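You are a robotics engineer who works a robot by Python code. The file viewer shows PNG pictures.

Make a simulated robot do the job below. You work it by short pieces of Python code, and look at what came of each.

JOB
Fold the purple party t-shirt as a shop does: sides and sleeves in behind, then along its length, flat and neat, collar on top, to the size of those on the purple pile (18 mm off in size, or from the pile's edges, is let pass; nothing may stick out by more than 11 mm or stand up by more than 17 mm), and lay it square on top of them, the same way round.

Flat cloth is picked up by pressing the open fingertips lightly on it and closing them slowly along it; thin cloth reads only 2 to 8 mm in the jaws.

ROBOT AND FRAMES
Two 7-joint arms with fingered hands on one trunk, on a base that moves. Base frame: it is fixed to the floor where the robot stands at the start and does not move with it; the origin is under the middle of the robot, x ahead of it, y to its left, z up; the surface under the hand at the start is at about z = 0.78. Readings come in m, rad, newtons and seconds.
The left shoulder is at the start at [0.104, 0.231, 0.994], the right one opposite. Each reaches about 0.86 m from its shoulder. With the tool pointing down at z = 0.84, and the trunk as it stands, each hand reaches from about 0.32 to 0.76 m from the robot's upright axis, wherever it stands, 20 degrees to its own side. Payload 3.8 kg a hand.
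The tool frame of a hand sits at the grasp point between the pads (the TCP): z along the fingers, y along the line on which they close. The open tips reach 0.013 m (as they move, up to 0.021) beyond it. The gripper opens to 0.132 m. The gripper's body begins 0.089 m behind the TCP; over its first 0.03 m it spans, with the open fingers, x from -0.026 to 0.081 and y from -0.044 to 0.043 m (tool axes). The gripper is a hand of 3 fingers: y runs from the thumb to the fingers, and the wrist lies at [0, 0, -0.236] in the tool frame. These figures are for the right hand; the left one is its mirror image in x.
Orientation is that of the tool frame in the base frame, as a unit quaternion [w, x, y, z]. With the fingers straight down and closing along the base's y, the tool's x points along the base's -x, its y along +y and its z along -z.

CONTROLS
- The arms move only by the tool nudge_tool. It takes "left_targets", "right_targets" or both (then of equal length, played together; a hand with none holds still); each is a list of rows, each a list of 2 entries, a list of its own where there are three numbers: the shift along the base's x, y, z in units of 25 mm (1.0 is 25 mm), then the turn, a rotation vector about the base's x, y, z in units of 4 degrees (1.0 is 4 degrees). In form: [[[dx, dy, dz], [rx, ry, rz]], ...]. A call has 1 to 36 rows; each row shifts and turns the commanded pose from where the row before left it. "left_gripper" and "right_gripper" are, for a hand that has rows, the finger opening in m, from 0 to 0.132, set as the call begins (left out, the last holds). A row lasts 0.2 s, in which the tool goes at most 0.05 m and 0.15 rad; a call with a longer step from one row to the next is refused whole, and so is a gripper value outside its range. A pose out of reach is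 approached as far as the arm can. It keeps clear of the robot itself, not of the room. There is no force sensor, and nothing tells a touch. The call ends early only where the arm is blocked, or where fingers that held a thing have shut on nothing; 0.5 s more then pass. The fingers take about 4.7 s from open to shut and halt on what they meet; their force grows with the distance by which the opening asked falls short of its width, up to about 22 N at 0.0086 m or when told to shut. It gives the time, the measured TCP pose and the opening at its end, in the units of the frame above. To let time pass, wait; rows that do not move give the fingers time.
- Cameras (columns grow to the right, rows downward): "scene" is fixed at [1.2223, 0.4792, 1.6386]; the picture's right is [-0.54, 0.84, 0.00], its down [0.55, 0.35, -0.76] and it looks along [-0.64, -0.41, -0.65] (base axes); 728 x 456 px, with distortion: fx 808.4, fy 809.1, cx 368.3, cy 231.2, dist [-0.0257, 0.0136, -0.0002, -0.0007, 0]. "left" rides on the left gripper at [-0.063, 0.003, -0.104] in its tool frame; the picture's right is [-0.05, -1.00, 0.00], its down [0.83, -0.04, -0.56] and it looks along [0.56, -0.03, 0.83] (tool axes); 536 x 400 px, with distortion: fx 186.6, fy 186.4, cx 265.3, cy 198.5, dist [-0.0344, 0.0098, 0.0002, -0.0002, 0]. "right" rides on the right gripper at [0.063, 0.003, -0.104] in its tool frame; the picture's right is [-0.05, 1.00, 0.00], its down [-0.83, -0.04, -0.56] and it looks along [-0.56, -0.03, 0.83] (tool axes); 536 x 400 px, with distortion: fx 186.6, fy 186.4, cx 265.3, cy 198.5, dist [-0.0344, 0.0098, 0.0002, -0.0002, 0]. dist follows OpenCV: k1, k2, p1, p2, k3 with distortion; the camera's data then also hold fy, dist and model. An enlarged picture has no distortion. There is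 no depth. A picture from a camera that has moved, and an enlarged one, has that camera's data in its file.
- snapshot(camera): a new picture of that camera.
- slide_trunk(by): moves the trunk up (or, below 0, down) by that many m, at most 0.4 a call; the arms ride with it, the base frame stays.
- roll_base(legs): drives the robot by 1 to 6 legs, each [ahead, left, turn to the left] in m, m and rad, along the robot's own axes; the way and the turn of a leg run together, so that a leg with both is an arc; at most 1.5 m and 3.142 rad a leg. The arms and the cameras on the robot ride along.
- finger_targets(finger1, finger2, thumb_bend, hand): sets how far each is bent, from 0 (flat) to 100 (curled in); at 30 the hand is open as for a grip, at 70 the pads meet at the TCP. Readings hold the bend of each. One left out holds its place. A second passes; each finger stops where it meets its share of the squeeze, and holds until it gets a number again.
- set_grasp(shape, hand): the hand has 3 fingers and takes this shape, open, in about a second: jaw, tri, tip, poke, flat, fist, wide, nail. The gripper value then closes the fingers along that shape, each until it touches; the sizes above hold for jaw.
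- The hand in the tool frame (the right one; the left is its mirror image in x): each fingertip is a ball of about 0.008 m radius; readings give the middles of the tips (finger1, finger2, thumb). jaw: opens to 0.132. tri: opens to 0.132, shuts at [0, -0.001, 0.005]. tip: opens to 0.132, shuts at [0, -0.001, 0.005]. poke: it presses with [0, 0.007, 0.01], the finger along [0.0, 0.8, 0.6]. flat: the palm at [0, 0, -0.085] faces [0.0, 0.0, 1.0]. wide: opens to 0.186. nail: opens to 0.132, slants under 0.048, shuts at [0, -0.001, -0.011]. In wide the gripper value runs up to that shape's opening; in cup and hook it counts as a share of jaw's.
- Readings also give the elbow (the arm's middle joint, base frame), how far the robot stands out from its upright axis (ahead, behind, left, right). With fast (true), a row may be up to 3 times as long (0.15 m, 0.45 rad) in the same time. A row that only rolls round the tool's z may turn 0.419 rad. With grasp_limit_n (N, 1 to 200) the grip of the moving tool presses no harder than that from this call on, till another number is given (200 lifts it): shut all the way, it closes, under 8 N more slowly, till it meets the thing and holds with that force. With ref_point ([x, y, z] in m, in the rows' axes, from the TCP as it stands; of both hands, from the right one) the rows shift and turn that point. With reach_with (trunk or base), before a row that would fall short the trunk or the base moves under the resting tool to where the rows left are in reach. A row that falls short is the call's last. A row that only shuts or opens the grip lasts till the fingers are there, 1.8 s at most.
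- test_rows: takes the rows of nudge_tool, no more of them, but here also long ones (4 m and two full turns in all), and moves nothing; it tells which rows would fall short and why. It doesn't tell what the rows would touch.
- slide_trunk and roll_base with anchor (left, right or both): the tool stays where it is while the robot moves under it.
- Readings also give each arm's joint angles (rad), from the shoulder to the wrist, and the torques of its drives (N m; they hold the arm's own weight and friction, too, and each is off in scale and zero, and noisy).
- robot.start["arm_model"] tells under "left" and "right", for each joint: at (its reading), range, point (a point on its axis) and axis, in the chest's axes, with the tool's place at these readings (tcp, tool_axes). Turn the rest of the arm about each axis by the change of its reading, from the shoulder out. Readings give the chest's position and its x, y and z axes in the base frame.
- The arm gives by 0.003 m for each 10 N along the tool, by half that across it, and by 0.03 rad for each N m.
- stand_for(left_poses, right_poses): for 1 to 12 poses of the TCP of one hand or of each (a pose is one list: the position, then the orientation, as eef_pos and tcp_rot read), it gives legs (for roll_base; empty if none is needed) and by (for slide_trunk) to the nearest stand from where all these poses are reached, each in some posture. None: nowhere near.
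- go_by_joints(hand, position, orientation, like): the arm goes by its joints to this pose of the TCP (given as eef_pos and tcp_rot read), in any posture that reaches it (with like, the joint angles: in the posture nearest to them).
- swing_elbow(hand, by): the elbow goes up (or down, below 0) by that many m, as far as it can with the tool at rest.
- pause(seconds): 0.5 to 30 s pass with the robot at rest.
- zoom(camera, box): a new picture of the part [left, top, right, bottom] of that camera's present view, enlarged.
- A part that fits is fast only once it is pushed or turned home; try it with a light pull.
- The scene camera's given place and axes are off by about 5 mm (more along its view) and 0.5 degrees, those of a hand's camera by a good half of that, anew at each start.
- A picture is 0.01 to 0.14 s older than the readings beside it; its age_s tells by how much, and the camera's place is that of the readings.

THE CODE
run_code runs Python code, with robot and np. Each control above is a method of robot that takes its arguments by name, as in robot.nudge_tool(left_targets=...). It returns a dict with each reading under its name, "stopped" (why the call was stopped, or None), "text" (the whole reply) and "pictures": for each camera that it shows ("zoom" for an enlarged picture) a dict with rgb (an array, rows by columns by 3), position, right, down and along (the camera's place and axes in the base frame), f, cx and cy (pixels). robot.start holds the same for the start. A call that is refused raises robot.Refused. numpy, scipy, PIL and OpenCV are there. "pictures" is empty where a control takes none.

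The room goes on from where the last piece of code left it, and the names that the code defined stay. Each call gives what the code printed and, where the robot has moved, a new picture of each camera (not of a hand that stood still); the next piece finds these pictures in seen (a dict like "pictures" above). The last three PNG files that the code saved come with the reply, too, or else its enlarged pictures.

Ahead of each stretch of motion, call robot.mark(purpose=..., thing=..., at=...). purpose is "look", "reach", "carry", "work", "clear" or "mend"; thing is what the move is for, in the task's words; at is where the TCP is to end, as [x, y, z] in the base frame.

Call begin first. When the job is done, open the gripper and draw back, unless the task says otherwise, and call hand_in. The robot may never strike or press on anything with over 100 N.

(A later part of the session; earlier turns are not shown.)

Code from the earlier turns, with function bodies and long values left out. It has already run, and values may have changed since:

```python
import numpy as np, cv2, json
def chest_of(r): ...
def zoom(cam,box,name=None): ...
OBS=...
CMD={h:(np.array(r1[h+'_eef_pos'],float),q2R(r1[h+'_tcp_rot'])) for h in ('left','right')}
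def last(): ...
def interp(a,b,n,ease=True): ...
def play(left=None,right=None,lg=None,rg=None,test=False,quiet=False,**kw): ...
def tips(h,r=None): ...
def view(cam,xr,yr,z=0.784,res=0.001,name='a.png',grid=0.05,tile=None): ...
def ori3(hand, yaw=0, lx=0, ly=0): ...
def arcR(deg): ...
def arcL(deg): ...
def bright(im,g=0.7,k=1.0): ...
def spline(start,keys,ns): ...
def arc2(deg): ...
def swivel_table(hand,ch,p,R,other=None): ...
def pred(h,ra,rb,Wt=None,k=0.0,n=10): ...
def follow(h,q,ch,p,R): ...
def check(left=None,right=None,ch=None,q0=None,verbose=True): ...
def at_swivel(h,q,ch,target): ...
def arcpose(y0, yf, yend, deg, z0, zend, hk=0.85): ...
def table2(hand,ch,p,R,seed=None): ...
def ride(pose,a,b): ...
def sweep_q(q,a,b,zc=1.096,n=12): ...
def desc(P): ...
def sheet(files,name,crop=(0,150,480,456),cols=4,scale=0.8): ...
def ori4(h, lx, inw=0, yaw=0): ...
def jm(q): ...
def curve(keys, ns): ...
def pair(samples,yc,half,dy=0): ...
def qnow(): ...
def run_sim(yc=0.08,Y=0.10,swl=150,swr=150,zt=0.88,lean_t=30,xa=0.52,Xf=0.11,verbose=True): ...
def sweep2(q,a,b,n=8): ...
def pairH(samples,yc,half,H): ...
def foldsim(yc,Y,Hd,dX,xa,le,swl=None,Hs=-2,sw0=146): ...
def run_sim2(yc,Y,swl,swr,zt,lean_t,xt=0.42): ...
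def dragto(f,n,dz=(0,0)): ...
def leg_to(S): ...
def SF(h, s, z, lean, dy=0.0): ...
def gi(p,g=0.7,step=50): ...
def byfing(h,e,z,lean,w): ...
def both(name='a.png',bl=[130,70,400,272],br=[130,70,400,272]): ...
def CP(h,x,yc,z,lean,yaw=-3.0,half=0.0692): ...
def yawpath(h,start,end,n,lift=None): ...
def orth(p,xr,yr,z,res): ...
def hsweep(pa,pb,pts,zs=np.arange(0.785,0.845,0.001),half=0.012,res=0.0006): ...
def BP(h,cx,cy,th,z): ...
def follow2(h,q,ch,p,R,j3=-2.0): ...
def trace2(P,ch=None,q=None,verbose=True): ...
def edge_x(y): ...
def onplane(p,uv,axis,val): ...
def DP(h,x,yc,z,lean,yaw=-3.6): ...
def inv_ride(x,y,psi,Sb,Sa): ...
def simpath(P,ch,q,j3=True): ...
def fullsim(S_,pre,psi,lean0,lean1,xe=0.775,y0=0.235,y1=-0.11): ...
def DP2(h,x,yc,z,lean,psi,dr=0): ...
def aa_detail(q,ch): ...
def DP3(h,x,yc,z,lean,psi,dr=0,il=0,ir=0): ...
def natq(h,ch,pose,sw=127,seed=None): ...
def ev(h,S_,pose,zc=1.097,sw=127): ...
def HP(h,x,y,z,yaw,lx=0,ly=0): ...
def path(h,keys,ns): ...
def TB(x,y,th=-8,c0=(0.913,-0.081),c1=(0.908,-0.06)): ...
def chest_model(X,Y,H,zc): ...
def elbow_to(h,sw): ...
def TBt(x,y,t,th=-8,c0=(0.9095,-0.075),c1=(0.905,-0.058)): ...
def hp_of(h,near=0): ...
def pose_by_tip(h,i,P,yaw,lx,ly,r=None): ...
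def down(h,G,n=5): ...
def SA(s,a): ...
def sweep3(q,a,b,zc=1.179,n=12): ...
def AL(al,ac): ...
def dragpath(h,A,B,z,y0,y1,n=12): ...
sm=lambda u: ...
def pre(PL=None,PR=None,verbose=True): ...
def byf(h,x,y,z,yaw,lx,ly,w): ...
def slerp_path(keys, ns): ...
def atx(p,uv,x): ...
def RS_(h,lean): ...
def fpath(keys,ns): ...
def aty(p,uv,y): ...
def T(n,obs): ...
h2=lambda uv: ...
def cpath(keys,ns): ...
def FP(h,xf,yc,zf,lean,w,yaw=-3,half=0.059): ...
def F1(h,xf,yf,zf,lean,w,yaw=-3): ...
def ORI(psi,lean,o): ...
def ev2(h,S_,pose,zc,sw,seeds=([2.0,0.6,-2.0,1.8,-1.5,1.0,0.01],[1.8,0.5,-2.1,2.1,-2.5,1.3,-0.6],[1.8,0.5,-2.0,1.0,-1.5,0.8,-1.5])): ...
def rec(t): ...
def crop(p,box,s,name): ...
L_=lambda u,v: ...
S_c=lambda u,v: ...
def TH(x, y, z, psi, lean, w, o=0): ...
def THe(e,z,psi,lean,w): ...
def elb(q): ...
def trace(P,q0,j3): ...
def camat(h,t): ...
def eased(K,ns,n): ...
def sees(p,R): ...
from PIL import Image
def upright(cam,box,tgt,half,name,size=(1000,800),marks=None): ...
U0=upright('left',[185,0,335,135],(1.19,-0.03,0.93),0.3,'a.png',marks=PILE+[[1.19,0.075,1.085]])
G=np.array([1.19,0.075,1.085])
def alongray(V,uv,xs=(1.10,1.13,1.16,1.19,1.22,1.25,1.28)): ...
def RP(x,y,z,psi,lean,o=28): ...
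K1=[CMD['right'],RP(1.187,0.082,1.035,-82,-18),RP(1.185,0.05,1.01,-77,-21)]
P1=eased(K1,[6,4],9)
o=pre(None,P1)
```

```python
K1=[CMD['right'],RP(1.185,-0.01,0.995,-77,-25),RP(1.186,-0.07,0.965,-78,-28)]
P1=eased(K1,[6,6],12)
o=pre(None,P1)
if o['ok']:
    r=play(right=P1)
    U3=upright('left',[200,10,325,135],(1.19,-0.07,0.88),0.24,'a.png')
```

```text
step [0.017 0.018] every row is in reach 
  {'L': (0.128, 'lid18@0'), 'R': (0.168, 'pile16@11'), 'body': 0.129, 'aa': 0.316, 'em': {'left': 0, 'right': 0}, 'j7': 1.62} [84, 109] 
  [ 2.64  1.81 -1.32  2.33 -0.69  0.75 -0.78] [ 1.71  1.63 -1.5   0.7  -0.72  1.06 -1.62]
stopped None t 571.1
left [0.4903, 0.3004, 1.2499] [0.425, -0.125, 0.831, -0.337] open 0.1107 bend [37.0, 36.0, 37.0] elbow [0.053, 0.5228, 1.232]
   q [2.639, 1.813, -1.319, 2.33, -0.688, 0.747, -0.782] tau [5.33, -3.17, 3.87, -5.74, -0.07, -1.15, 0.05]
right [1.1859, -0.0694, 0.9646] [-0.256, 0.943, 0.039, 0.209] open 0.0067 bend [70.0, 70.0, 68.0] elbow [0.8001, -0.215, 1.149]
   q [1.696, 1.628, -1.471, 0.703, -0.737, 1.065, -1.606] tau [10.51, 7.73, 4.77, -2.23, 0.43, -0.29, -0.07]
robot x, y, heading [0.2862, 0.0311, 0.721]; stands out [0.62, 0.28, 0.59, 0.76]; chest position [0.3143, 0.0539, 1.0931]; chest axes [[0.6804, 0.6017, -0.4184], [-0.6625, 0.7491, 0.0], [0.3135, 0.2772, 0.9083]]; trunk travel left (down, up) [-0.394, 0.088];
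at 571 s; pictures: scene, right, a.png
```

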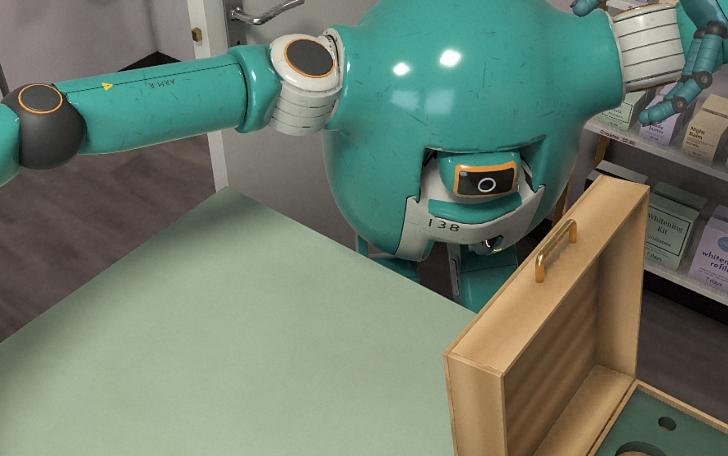

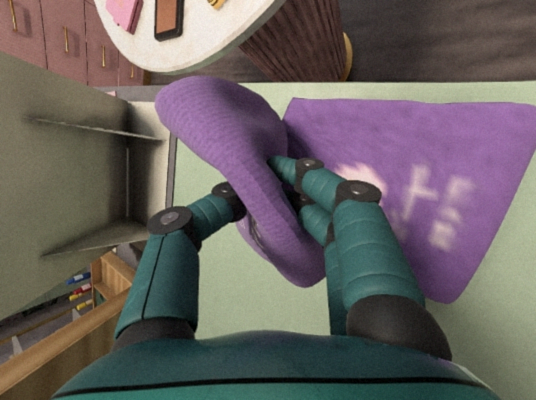

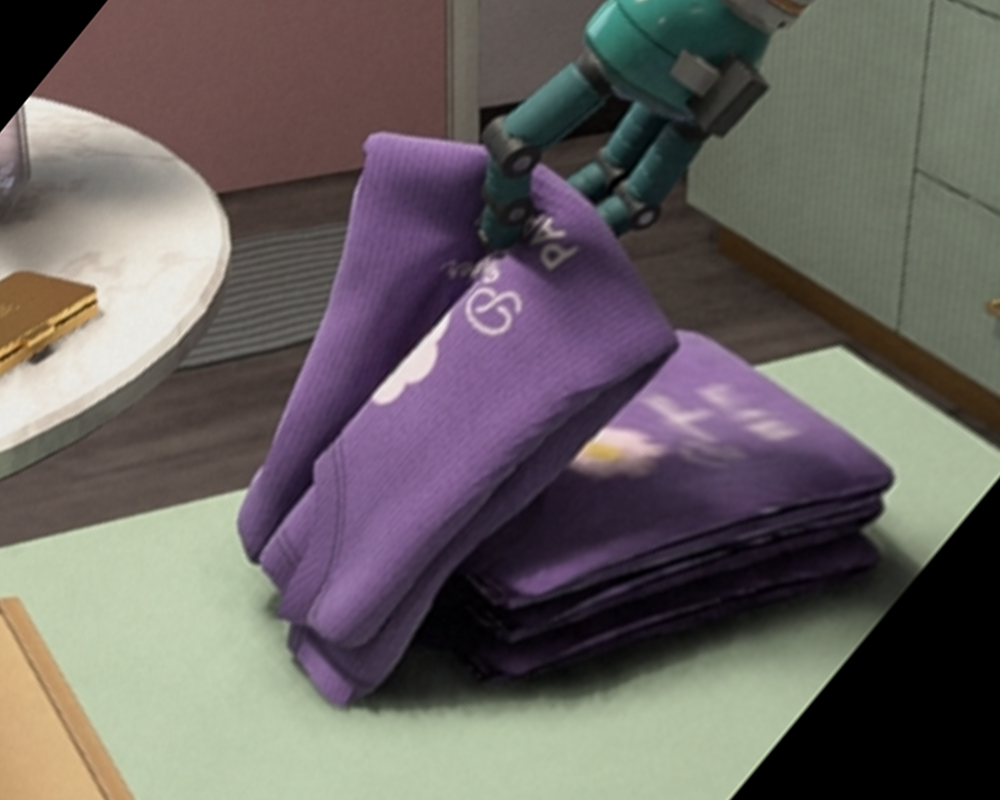

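```python
U4=upright('left',[215,45,285,115],(1.19,0.0,0.87),0.14,'a.png')
Z=zoom('right',[120,50,400,310],'b.png')
```

```text
at 571 s; pictures: a.png, b.png
```

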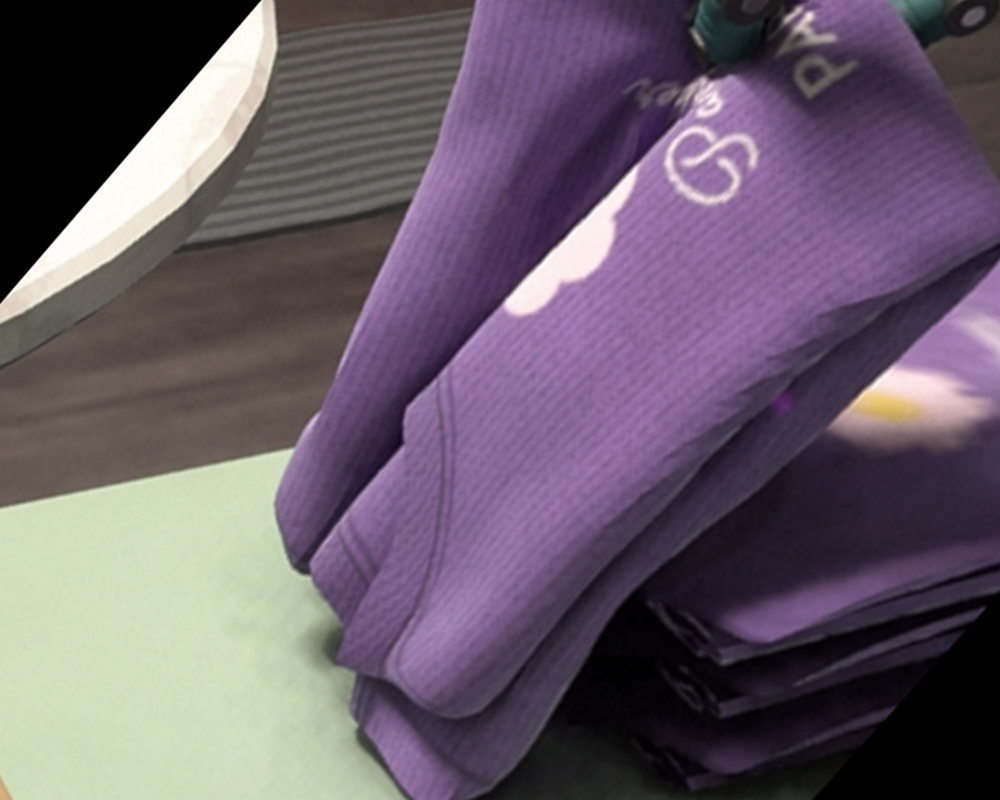

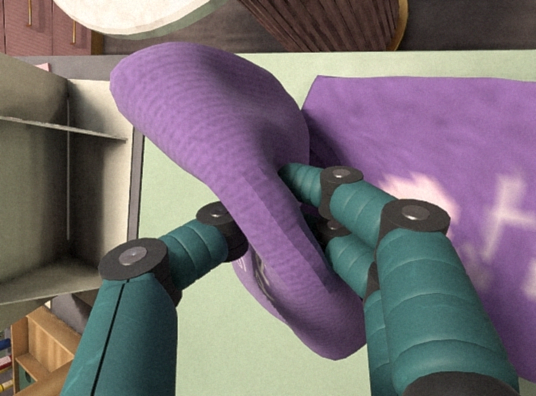

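```python
K1=[CMD['right'],RP(1.187,-0.105,0.937,-88,-28),RP(1.188,-0.135,0.902,-98,-28)]
P1=eased(K1,[5,5],10)
o=pre(None,P1)
if o['ok']:
    r=play(right=P1)
    U3=upright('left',[205,25,320,135],(1.19,-0.08,0.86),0.21,'a.png')
```

```text
step [0.014 0.054] every row is in reach 
  {'L': (0.128, 'lid18@0'), 'R': (0.105, 'pile16@9'), 'body': 0.13, 'aa': 0.318, 'em': {'left': 0, 'right': 0}, 'j7': 1.6} [84, 121] 
  [ 2.64  1.81 -1.32  2.33 -0.69  0.75 -0.78] [ 1.55  1.78 -1.58  1.   -0.75  0.68 -1.26]
stopped None t 573.6
left [0.4903, 0.3005, 1.2498] [0.425, -0.125, 0.831, -0.337] open 0.1107 bend [37.0, 36.0, 37.0] elbow [0.053, 0.5228, 1.232]
   q [2.639, 1.813, -1.319, 2.33, -0.688, 0.747, -0.782] tau [5.11, -3.28, 3.83, -5.53, -0.07, -1.13, 0.03]
right [1.1879, -0.1346, 0.9013] [-0.219, 0.934, -0.126, 0.252] open 0.0067 bend [70.0, 70.0, 68.0] elbow [0.776, -0.2611, 1.152]
   q [1.532, 1.778, -1.559, 1.002, -0.757, 0.674, -1.257] tau [7.87, 10.62, 4.69, -2.22, 0.11, -0.62, -0.05]
robot x, y, heading [0.2862, 0.0311, 0.721]; stands out [0.58, 0.28, 0.59, 0.79]; chest position [0.3144, 0.054, 1.0931]; chest axes [[0.6804, 0.6016, -0.4185], [-0.6625, 0.7491, 0.0], [0.3135, 0.2772, 0.9082]]; trunk travel left (down, up) [-0.394, 0.088];
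at 574 s; pictures: scene, right, a.png
```

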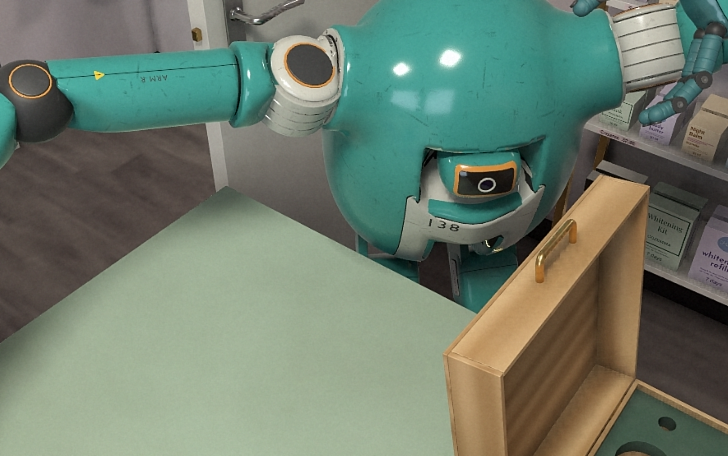

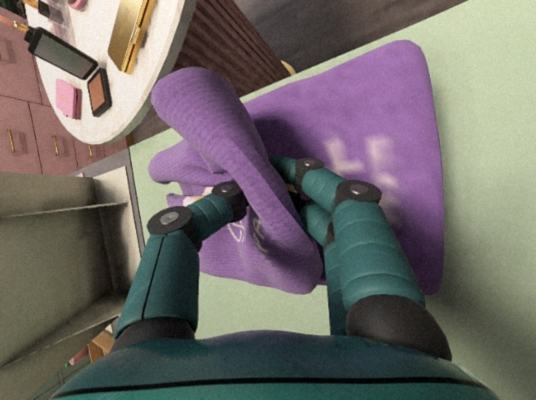

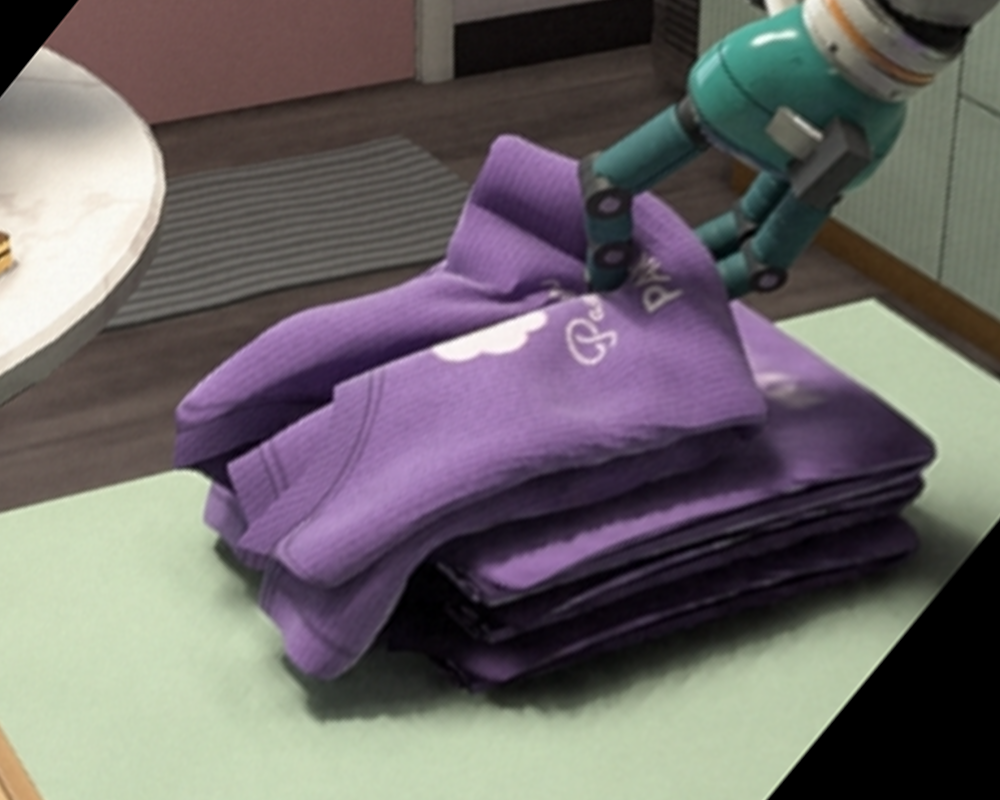

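```python
U4=upright('left',[220,50,290,120],(1.19,-0.02,0.85),0.14,'a.png')
Z=zoom('right',[120,50,360,310]); Image.fromarray(Z['rgb']).resize((1072,800),Image.BICUBIC).save('b.png')
view('right',(1.05,1.33),(-0.27,0.12),z=0.85,res=0.0004,name='c.png')
```

```text
at 575 s; pictures: a.png, b.png, c.png
```

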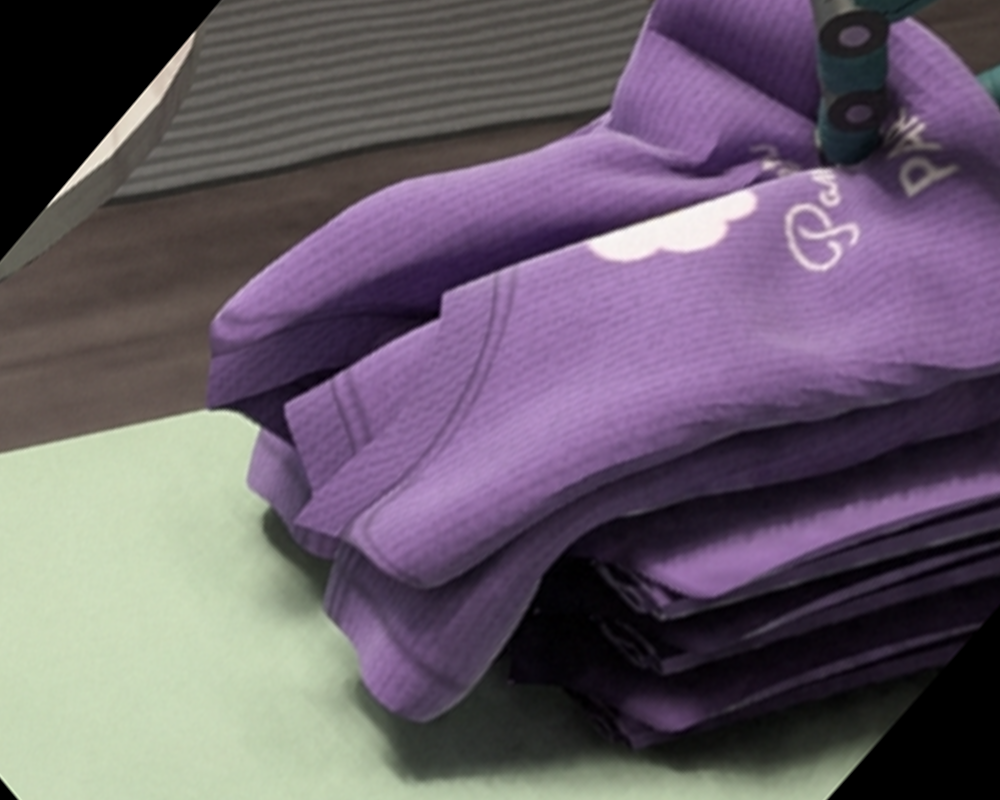

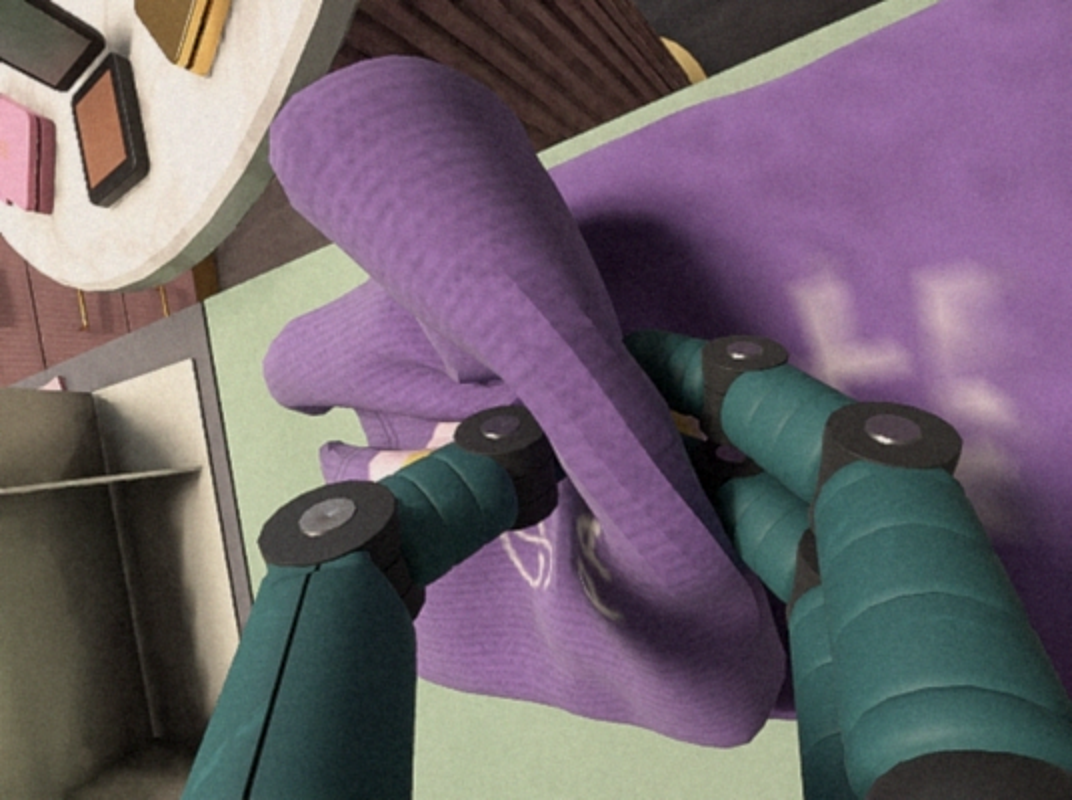

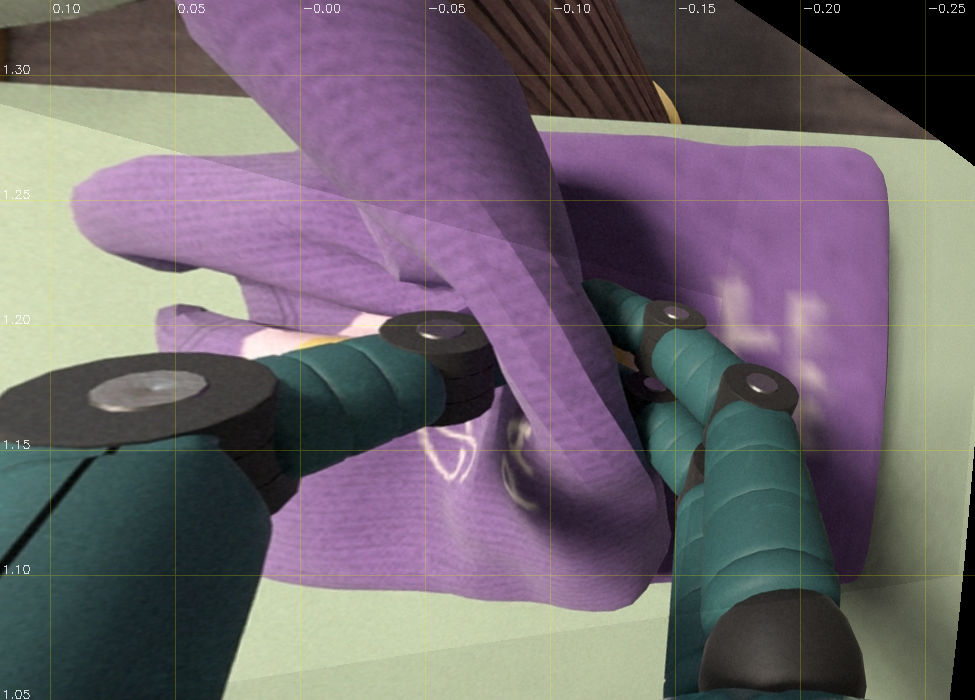

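```python
def rayv(V,uv):
    d=np.array(V['along'])+(uv[0]-V['cx'])/V['f']*np.array(V['right'])+(uv[1]-V['cy'])/V['f']*np.array(V['down']); return d/np.linalg.norm(d)
DL=np.array([-0.004,0.017,0.0])   # left camera to right-hand frame, from the pile's corners
def tri2(VL,uvl,VR,uvr):
    A=np.zeros((3,3)); b=np.zeros(3); ds=[]
    for V,uv,off in ((VL,uvl,DL),(VR,uvr,0)):
        d=rayv(V,uv); o=np.array(V['position'])+off; M=np.eye(3)-np.outer(d,d); A+=M; b+=M@o; ds.append((o,M))
    X=np.linalg.solve(A,b); return X.round(3),round(float(np.linalg.norm(ds[0][1]@(X-ds[0][0]))),4)
s=Z['rgb'].shape[1]/1072; s2=Z['rgb'].shape[0]/800; print(Z['rgb'].shape)
f=lambda u,v:(u*s,v*s2)
print('far fold corner',tri2(U3,(505,140),Z,f(320,90)))
print('near fold corner',tri2(U3,(762,418),Z,f(745,735)))
print('far shoulder',tri2(U4,(215,325),Z,f(268,365)))
print('ridge collar',tri2(U4,(288,405),Z,f(328,445)))
print('P',tri2(U4,(820,265),Z,f(540,585)))
print('thumb',tips('right').round(3))
def onray(V,uv,z,off=DL):
    d=rayv(V,uv); o=np.array(V['position'])+off; return (o+d*(z-o[2])/d[2]).round(3)
print('pile near fold corner',onray(U3,(932,450),0.833),'near shoulder',onray(U3,(500,588),0.833))
```

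```text
(396, 536, 3)
far fold corner (array([ 1.255, -0.109,  0.943]), 0.0009)
near fold corner (array([ 1.103, -0.138,  0.868]), 0.0013)
far shoulder (array([1.244, 0.058, 0.864]), 0.0019)
ridge collar (array([1.208, 0.051, 0.85 ]), 0.0018)
P (array([ 1.151, -0.089,  0.886]), 0.0036)
thumb [[ 1.199 -0.145  0.899]
 [ 1.179 -0.136  0.89 ]
 [ 1.19  -0.127  0.904]]
pile near fold corner [ 1.093 -0.223  0.833] near shoulder [ 1.098 -0.008  0.833]
at 575 s; pictures: none, as the robot has not moved
```

```python
ch=chest_of(last())
e0=np.array([0.152,0.029,0.075]); e0/=np.linalg.norm(e0); et=CMD['right'][1].inv().apply(e0); print('edge in tool',et.round(2))
import io,contextlib
for psi,ln,oo in [(-98,-28,18),(-98,-28,10),(-98,-20,10),(-98,-10,10),(-105,-28,10),(-105,-28,5),(-105,-20,8),(-110,-30,0),(-100,-20,14),(-90,-28,10)]:
    R=ORI(psi,ln,oo); e=R.apply(et)
    out=[]
    for pos in [(1.19,-0.15,0.89),(1.19,-0.205,0.865)]:
        P=interp(CMD['right'],(np.array(pos),R),10)
        o=pre(None,P,False); out.append((o['ok'],o['q']['right'][3].round(2),o['clr']))
    print(psi,ln,oo,'edge',e.round(2),'z',R.apply([0,0,1]).round(2),out)
```

```text
edge in tool [ 0.87 -0.46  0.18]
-98 -28 18 edge [0.92 0.23 0.3 ] z [ 0.37  0.4  -0.84] [(np.True_, np.float64(0.47), 0.099), (False, np.float64(0.03), 0.075)]
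-98 -28 10 edge [0.94 0.29 0.19] z [ 0.24  0.43 -0.87] [(np.True_, np.float64(0.03), 0.102), (False, np.float64(0.03), 0.083)]
-98 -20 10 edge [0.94 0.31 0.13] z [ 0.22  0.31 -0.93] [(np.True_, np.float64(0.03), 0.089), (False, np.float64(0.03), 0.083)]
-98 -10 10 edge [0.94 0.33 0.05] z [ 0.2   0.15 -0.97] [(np.True_, np.float64(0.45), 0.106), (False, np.float64(0.33), 0.082)]
-105 -28 10 edge [0.97 0.18 0.19] z [ 0.29  0.4  -0.87] [(np.True_, np.float64(0.33), 0.102), (False, np.float64(0.38), 0.079)]
-105 -28 5 edge [0.97 0.21 0.12] z [ 0.21  0.43 -0.88] [(np.True_, np.float64(0.33), 0.104), (False, np.float64(0.38), 0.084)]
-105 -20 8 edge [0.97 0.21 0.1 ] z [ 0.22  0.29 -0.93] [(np.True_, np.float64(0.07), 0.105), (False, np.float64(0.18), 0.082)]
-110 -30 0 edge [0.98 0.16 0.07] z [ 0.17  0.47 -0.87] [(np.True_, np.float64(0.44), 0.104), (False, np.float64(0.15), 0.082)]
-100 -20 14 edge [0.95 0.26 0.19] z [ 0.3   0.28 -0.91] [(np.True_, np.float64(0.27), 0.105), (False, np.float64(0.33), 0.081)]
-90 -28 10 edge [0.89 0.42 0.19] z [ 0.17  0.46 -0.87] [(np.True_, np.float64(0.03), 0.104), (False, np.float64(0.33), 0.087)]
at 575 s; pictures: scene
```

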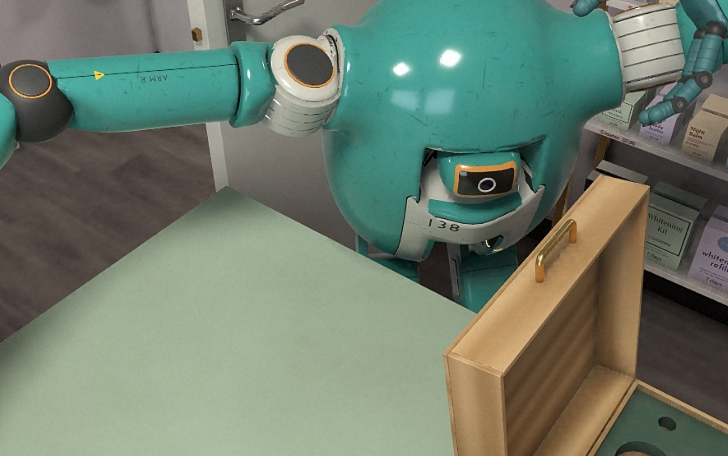

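```python
for psi,ln,oo in [(-105,-28,22),(-110,-28,20),(-110,-28,16),(-115,-28,14),(-115,-35,14),(-120,-35,10),(-120,-28,10),(-110,-20,18),(-115,-40,16),(-120,-45,10)]:
    R=ORI(psi,ln,oo); e=R.apply(et)
    out=[]
    for pos in [(1.19,-0.175,0.875),(1.19,-0.2,0.865)]:
        P=interp(CMD['right'],(np.array(pos),R),10)
        o=pre(None,P,False); out.append((bool(o['ok']),float(o['q']['right'][3].round(2)),float(o['q']['right'][5].round(2)),o['clr']))
    print(psi,ln,oo,'edge',e.round(2),'z',R.apply([0,0,1]).round(2),out)
print({k:v for k,v in OBS.items()}.keys())
```

```text
-105 -28 22 edge [0.93 0.1  0.36] z [ 0.47  0.32 -0.82] [(True, 0.8, 0.79, 0.082), (True, 0.71, 0.82, 0.072)]
-110 -28 20 edge [0.94 0.03 0.33] z [ 0.47  0.3  -0.83] [(True, 0.81, 0.79, 0.083), (True, 0.73, 0.82, 0.073)]
-110 -28 16 edge [0.96 0.05 0.27] z [ 0.41  0.33 -0.85] [(True, 0.62, 0.95, 0.085), (True, 0.49, 1.01, 0.075)]
-115 -28 14 edge [ 0.97 -0.02  0.25] z [ 0.41  0.31 -0.86] [(True, 0.63, 0.95, 0.086), (True, 0.51, 0.99, 0.076)]
-115 -35 14 edge [ 0.95 -0.05  0.29] z [ 0.45  0.4  -0.79] [(True, 0.68, 0.88, 0.079), (True, 0.55, 0.94, 0.07)]
-120 -35 10 edge [ 0.96 -0.1   0.24] z [ 0.43  0.4  -0.81] [(True, 0.61, 0.94, 0.081), (True, 0.46, 1.01, 0.071)]
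-120 -28 10 edge [ 0.98 -0.08  0.19] z [ 0.38  0.31 -0.87] [(True, 0.51, 1.04, 0.087), (True, 0.31, 1.12, 0.077)]
-110 -20 18 edge [0.97 0.07 0.25] z [ 0.4   0.2  -0.89] [(True, 0.69, 0.94, 0.09), (True, 0.6, 0.96, 0.08)]
-115 -40 16 edge [ 0.93 -0.09  0.35] z [ 0.51  0.44 -0.74] [(True, 0.79, 0.76, 0.073), (True, 0.68, 0.82, 0.064)]
-120 -45 10 edge [ 0.94 -0.15  0.31] z [ 0.5   0.52 -0.7 ] [(True, 0.68, 0.86, 0.069), (True, 0.53, 0.95, 0.061)]
dict_keys(['lid', 'lidhandle', 'case', 'unit', 'door', 'lever', 'table', 'pile', 'shelf'])
at 575 s; pictures: scene
```

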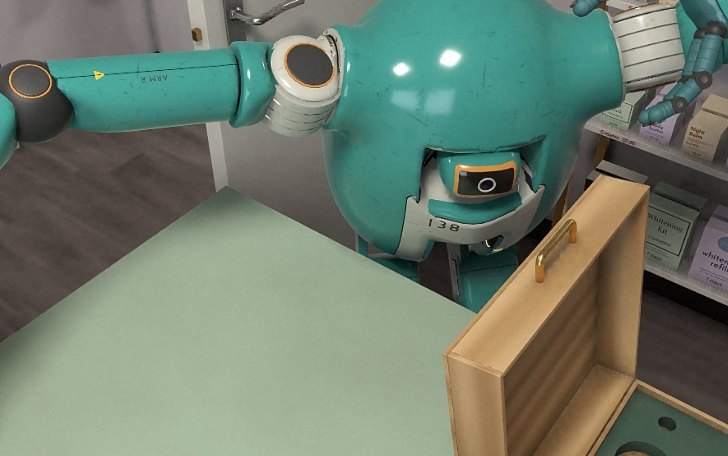

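```python
P1=interp(CMD['right'],RP(1.19,-0.16,0.876,-113,-28,14),9)
o=pre(None,P1)
def look2(half=0.19,tgt=(1.19,-0.09,0.85),xr=(1.05,1.33),yr=(-0.29,0.10),z=0.85,box=[215,40,315,135]):
    global UU
    UU=upright('left',box,tgt,half,'a.png')
    view('right',xr,yr,z=z,res=0.0004,name='c.png')
if o['ok']:
    r=play(right=P1); look2()
```

```text
step [0.005 0.036] every row is in reach 
  {'L': (0.128, 'lid18@0'), 'R': (0.087, 'pile16@8'), 'body': 0.129, 'aa': 0.319, 'em': {'left': 0, 'right': 0}, 'j7': 1.25} [84, 123] 
  [ 2.64  1.81 -1.32  2.33 -0.69  0.75 -0.78] [ 1.51  1.62 -1.57  0.64 -0.65  0.96 -1.22]
stopped None t 577.3
left [0.4903, 0.3005, 1.2498] [0.425, -0.125, 0.831, -0.337] open 0.1107 bend [37.0, 36.0, 37.0] elbow [0.0522, 0.5231, 1.2329]
   q [2.637, 1.815, -1.321, 2.332, -0.688, 0.744, -0.784] tau [5.22, -3.29, 4.05, -5.73, -0.05, -1.15, 0.02]
right [1.1896, -0.1587, 0.8751] [-0.212, 0.938, -0.22, 0.166] open 0.0065 bend [70.0, 70.0, 68.0] elbow [0.799, -0.225, 1.1259]
   q [1.531, 1.62, -1.623, 0.651, -0.616, 0.935, -1.229] tau [9.1, 10.61, 3.86, -3.06, 0.18, -0.33, -0.06]
robot x, y, heading [0.2862, 0.0311, 0.721]; stands out [0.58, 0.28, 0.59, 0.82]; chest position [0.314, 0.054, 1.0939]; chest axes [[0.6809, 0.6021, -0.417], [-0.6624, 0.7491, 0.0], [0.3124, 0.2763, 0.9089]]; trunk travel left (down, up) [-0.394, 0.088];
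at 578 s; pictures: scene, right, a.png, c.png
```

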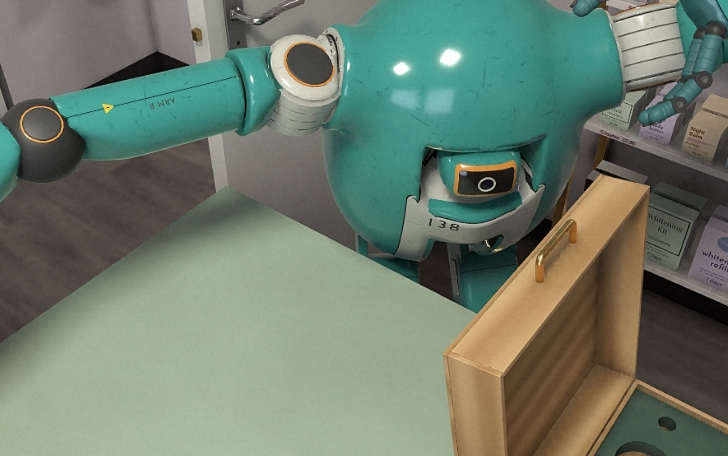

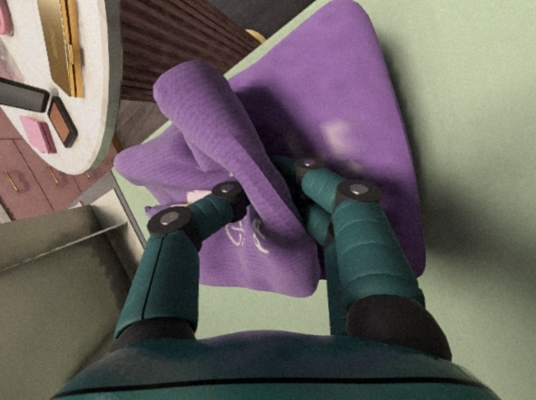

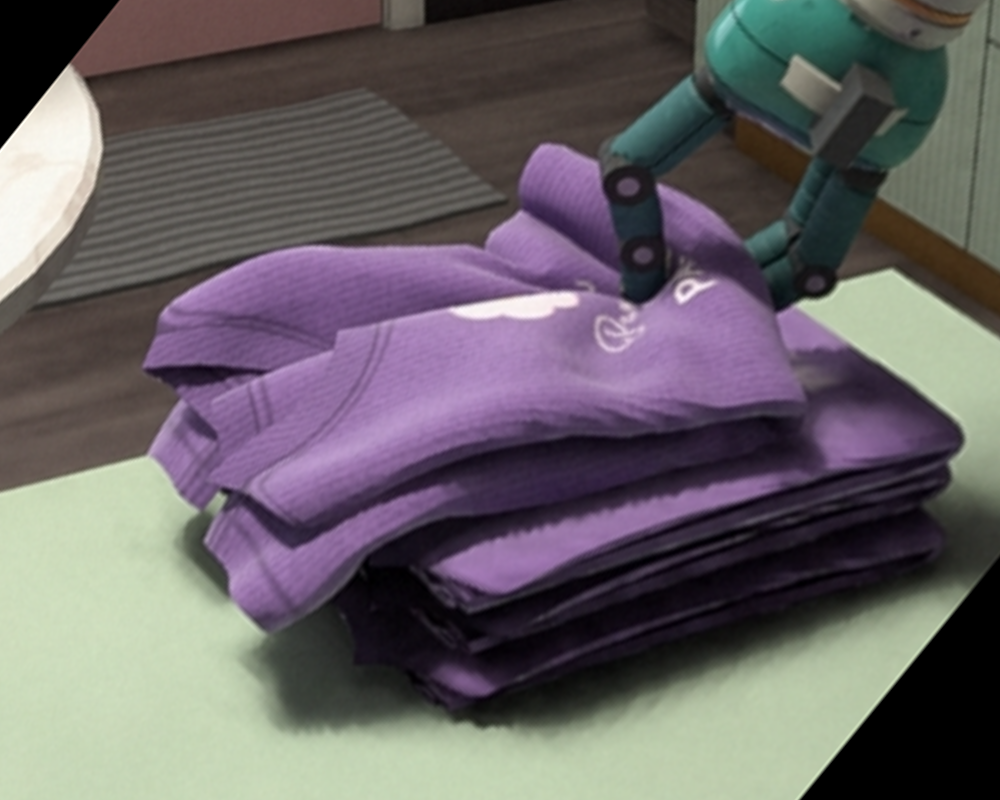

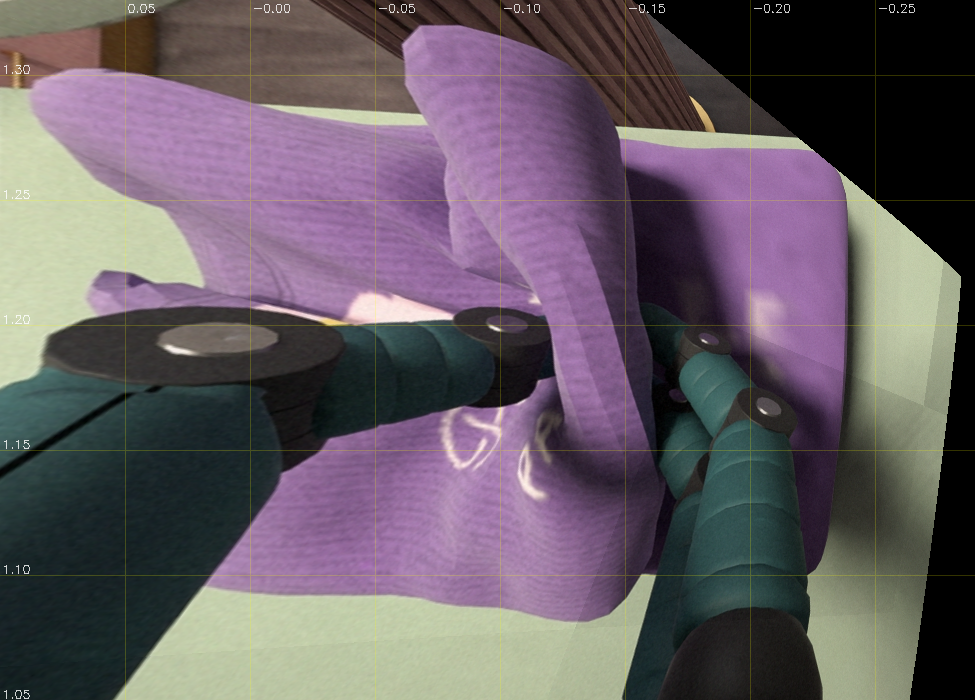

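```python
U4=upright('left',[222,62,268,108],(1.19,0.02,0.845),0.085,'a.png')
im=np.array(Image.open('a.png')).astype(float); im=255*(im/255)**0.6; Image.fromarray(im.astype('uint8')).save('a.png')
Z=zoom('right',[100,100,260,220]); Image.fromarray(Z['rgb']).resize((1072,800),Image.BICUBIC).save('b.png'); print(Z['rgb'].shape)
```

```text
(396, 536, 3)
at 578 s; pictures: a.png, b.png
```

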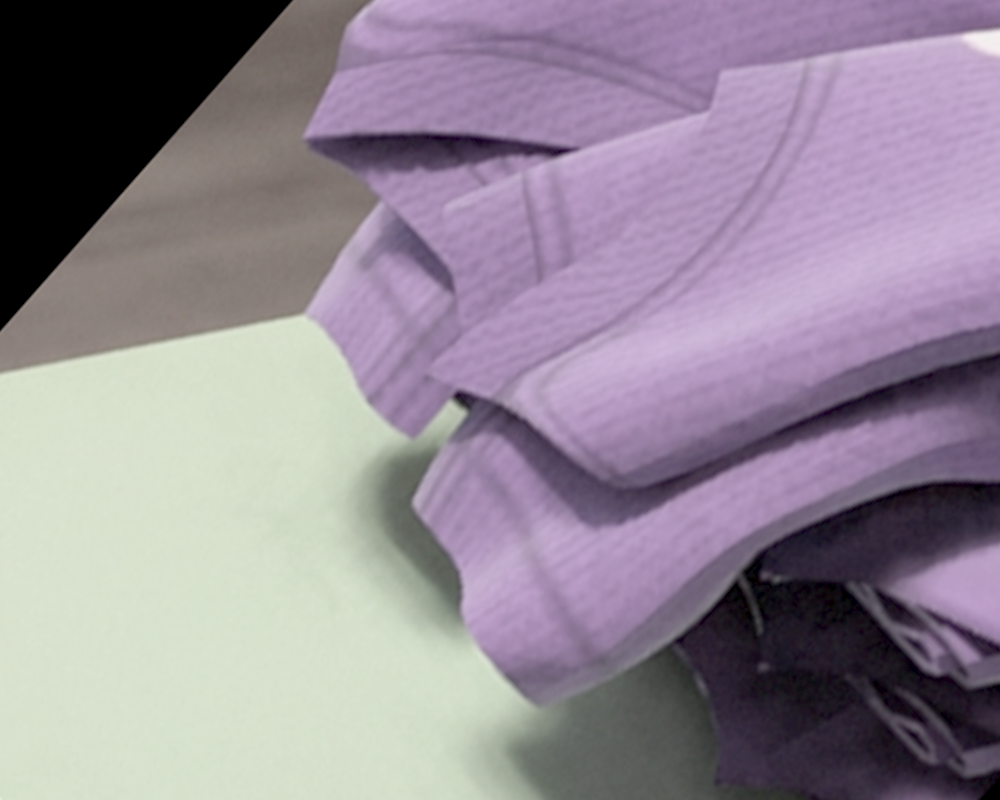

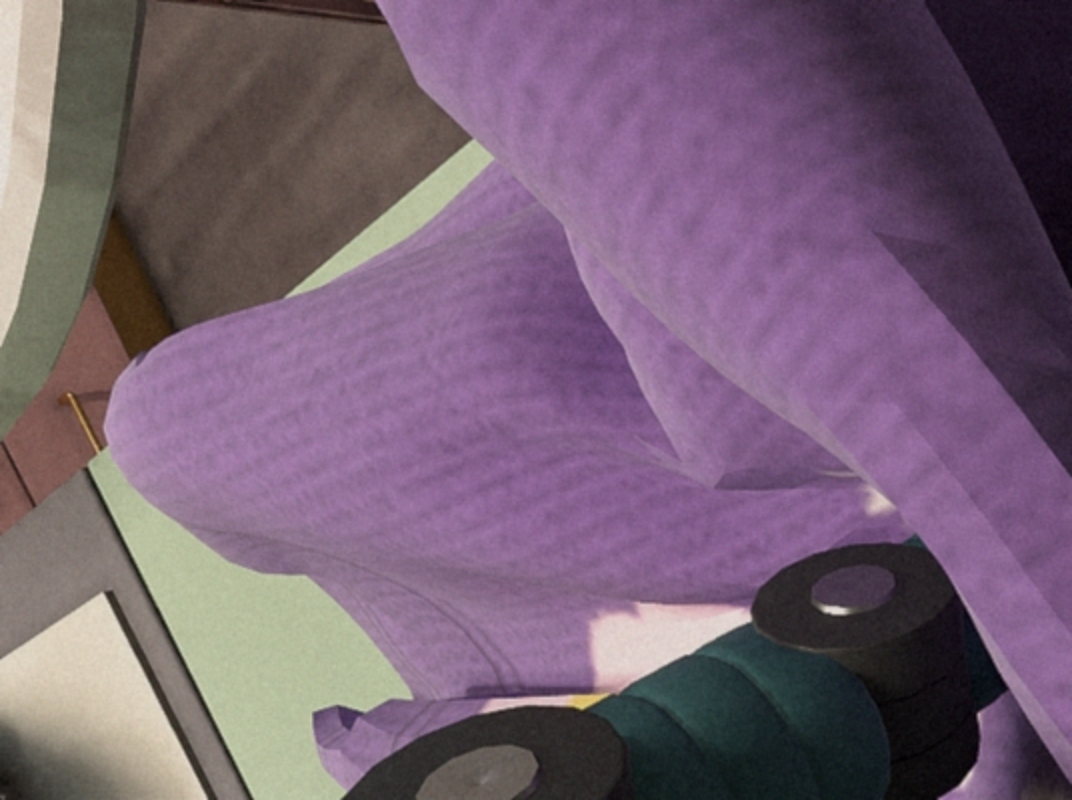

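```python
f=lambda u,v:(u*536/1072,v*396/800)
print('far collar tip',tri2(U4,(305,137),Z,f(245,570)))
print('far shoulder',tri2(U4,(350,25),Z,f(115,425)))
print('ridge back collar',tri2(U4,(445,205),Z,f(315,712)))
for n,uv in dict(near_tip=(428,378),near_sh=(622,485),near_hem=(540,703),hem_ridge=(413,500),hem_valley=(412,435),hem_far=(308,315),hem_far2=(385,205)).items():
    d=rayv(U4,uv); o=np.array(U4['position'])+DL
    print(n,[(o+d*(x-o[0])/d[0]).round(3).tolist() for x in (1.10,1.14,1.18,1.22,1.26)])
view('left',(1.05,1.33),(-0.29,0.12),z=0.7815,res=0.0004,name='c.png')
```

```text
far collar tip (array([1.253, 0.041, 0.861]), 0.0039)
far shoulder (array([1.277, 0.023, 0.873]), 0.0009)
ridge back collar (array([1.22 , 0.03 , 0.863]), 0.0013)
near_tip [[1.1, 0.091, 0.908], [1.14, 0.072, 0.882], [1.18, 0.053, 0.857], [1.22, 0.035, 0.831], [1.26, 0.016, 0.805]]
near_sh [[1.1, 0.058, 0.881], [1.14, 0.037, 0.853], [1.18, 0.017, 0.826], [1.22, -0.004, 0.799], [1.26, -0.025, 0.771]]
near_hem [[1.1, 0.072, 0.845], [1.14, 0.052, 0.815], [1.18, 0.032, 0.786], [1.22, 0.012, 0.756], [1.26, -0.008, 0.727]]
hem_ridge [[1.1, 0.093, 0.887], [1.14, 0.075, 0.86], [1.18, 0.056, 0.834], [1.22, 0.038, 0.807], [1.26, 0.019, 0.78]]
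hem_valley [[1.1, 0.093, 0.899], [1.14, 0.075, 0.872], [1.18, 0.056, 0.846], [1.22, 0.038, 0.82], [1.26, 0.019, 0.794]]
hem_far [[1.1, 0.11, 0.923], [1.14, 0.092, 0.899], [1.18, 0.075, 0.874], [1.22, 0.057, 0.849], [1.26, 0.04, 0.825]]
hem_far2 [[1.1, 0.097, 0.939], [1.14, 0.079, 0.915], [1.18, 0.061, 0.891], [1.22, 0.043, 0.867], [1.26, 0.024, 0.844]]
at 578 s; pictures: c.png
```

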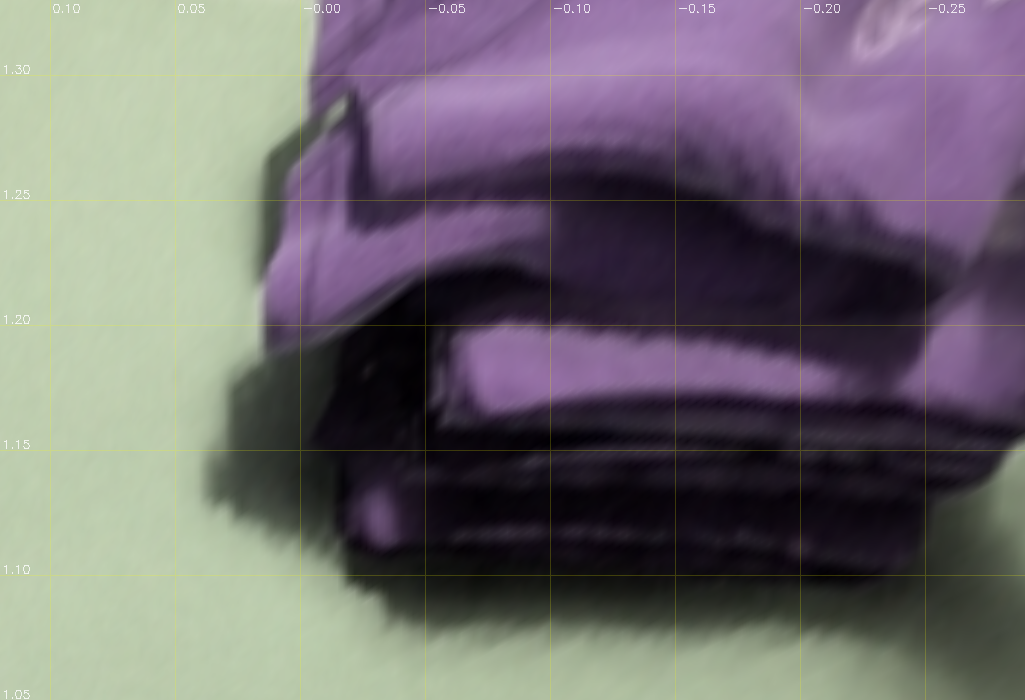

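```python
P1=interp(CMD['right'],RP(1.189,-0.198,0.868,-110,-28,16),9)
o=pre(None,P1)
if o['ok']:
    r=play(right=P1); look2(tgt=(1.19,-0.11,0.85))
```

```text
step [0.005 0.007] every row is in reach 
  {'L': (0.128, 'lid18@0'), 'R': (0.078, 'pile16@8'), 'body': 0.13, 'aa': 0.319, 'em': {'left': 0, 'right': 0}, 'j7': 1.41} [84, 128] 
  [ 2.64  1.82 -1.32  2.33 -0.69  0.74 -0.78] [ 1.42  1.6  -1.58  0.51 -0.49  0.99 -1.41]
stopped None t 579.8
left [0.4903, 0.3005, 1.2498] [0.425, -0.125, 0.831, -0.337] open 0.1107 bend [37.0, 36.0, 37.0] elbow [0.0522, 0.5231, 1.2329]
   q [2.637, 1.815, -1.321, 2.332, -0.688, 0.744, -0.784] tau [5.15, -3.14, 3.84, -5.76, -0.05, -1.14, 0.06]
right [1.1887, -0.1974, 0.8673] [-0.21, 0.941, -0.2, 0.175] open 0.0065 bend [70.0, 70.0, 68.0] elbow [0.7989, -0.2281, 1.111]
   q [1.414, 1.602, -1.571, 0.524, -0.501, 0.988, -1.403] tau [7.77, 12.43, 2.89, -3.25, 0.22, -0.34, -0.11]
robot x, y, heading [0.2862, 0.0311, 0.721]; stands out [0.55, 0.28, 0.59, 0.85]; chest position [0.3139, 0.054, 1.0939]; chest axes [[0.6809, 0.6021, -0.417], [-0.6624, 0.7491, -0.0001], [0.3123, 0.2763, 0.9089]]; trunk travel left (down, up) [-0.394, 0.088];
at 581 s; pictures: scene, right, a.png, c.png
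```

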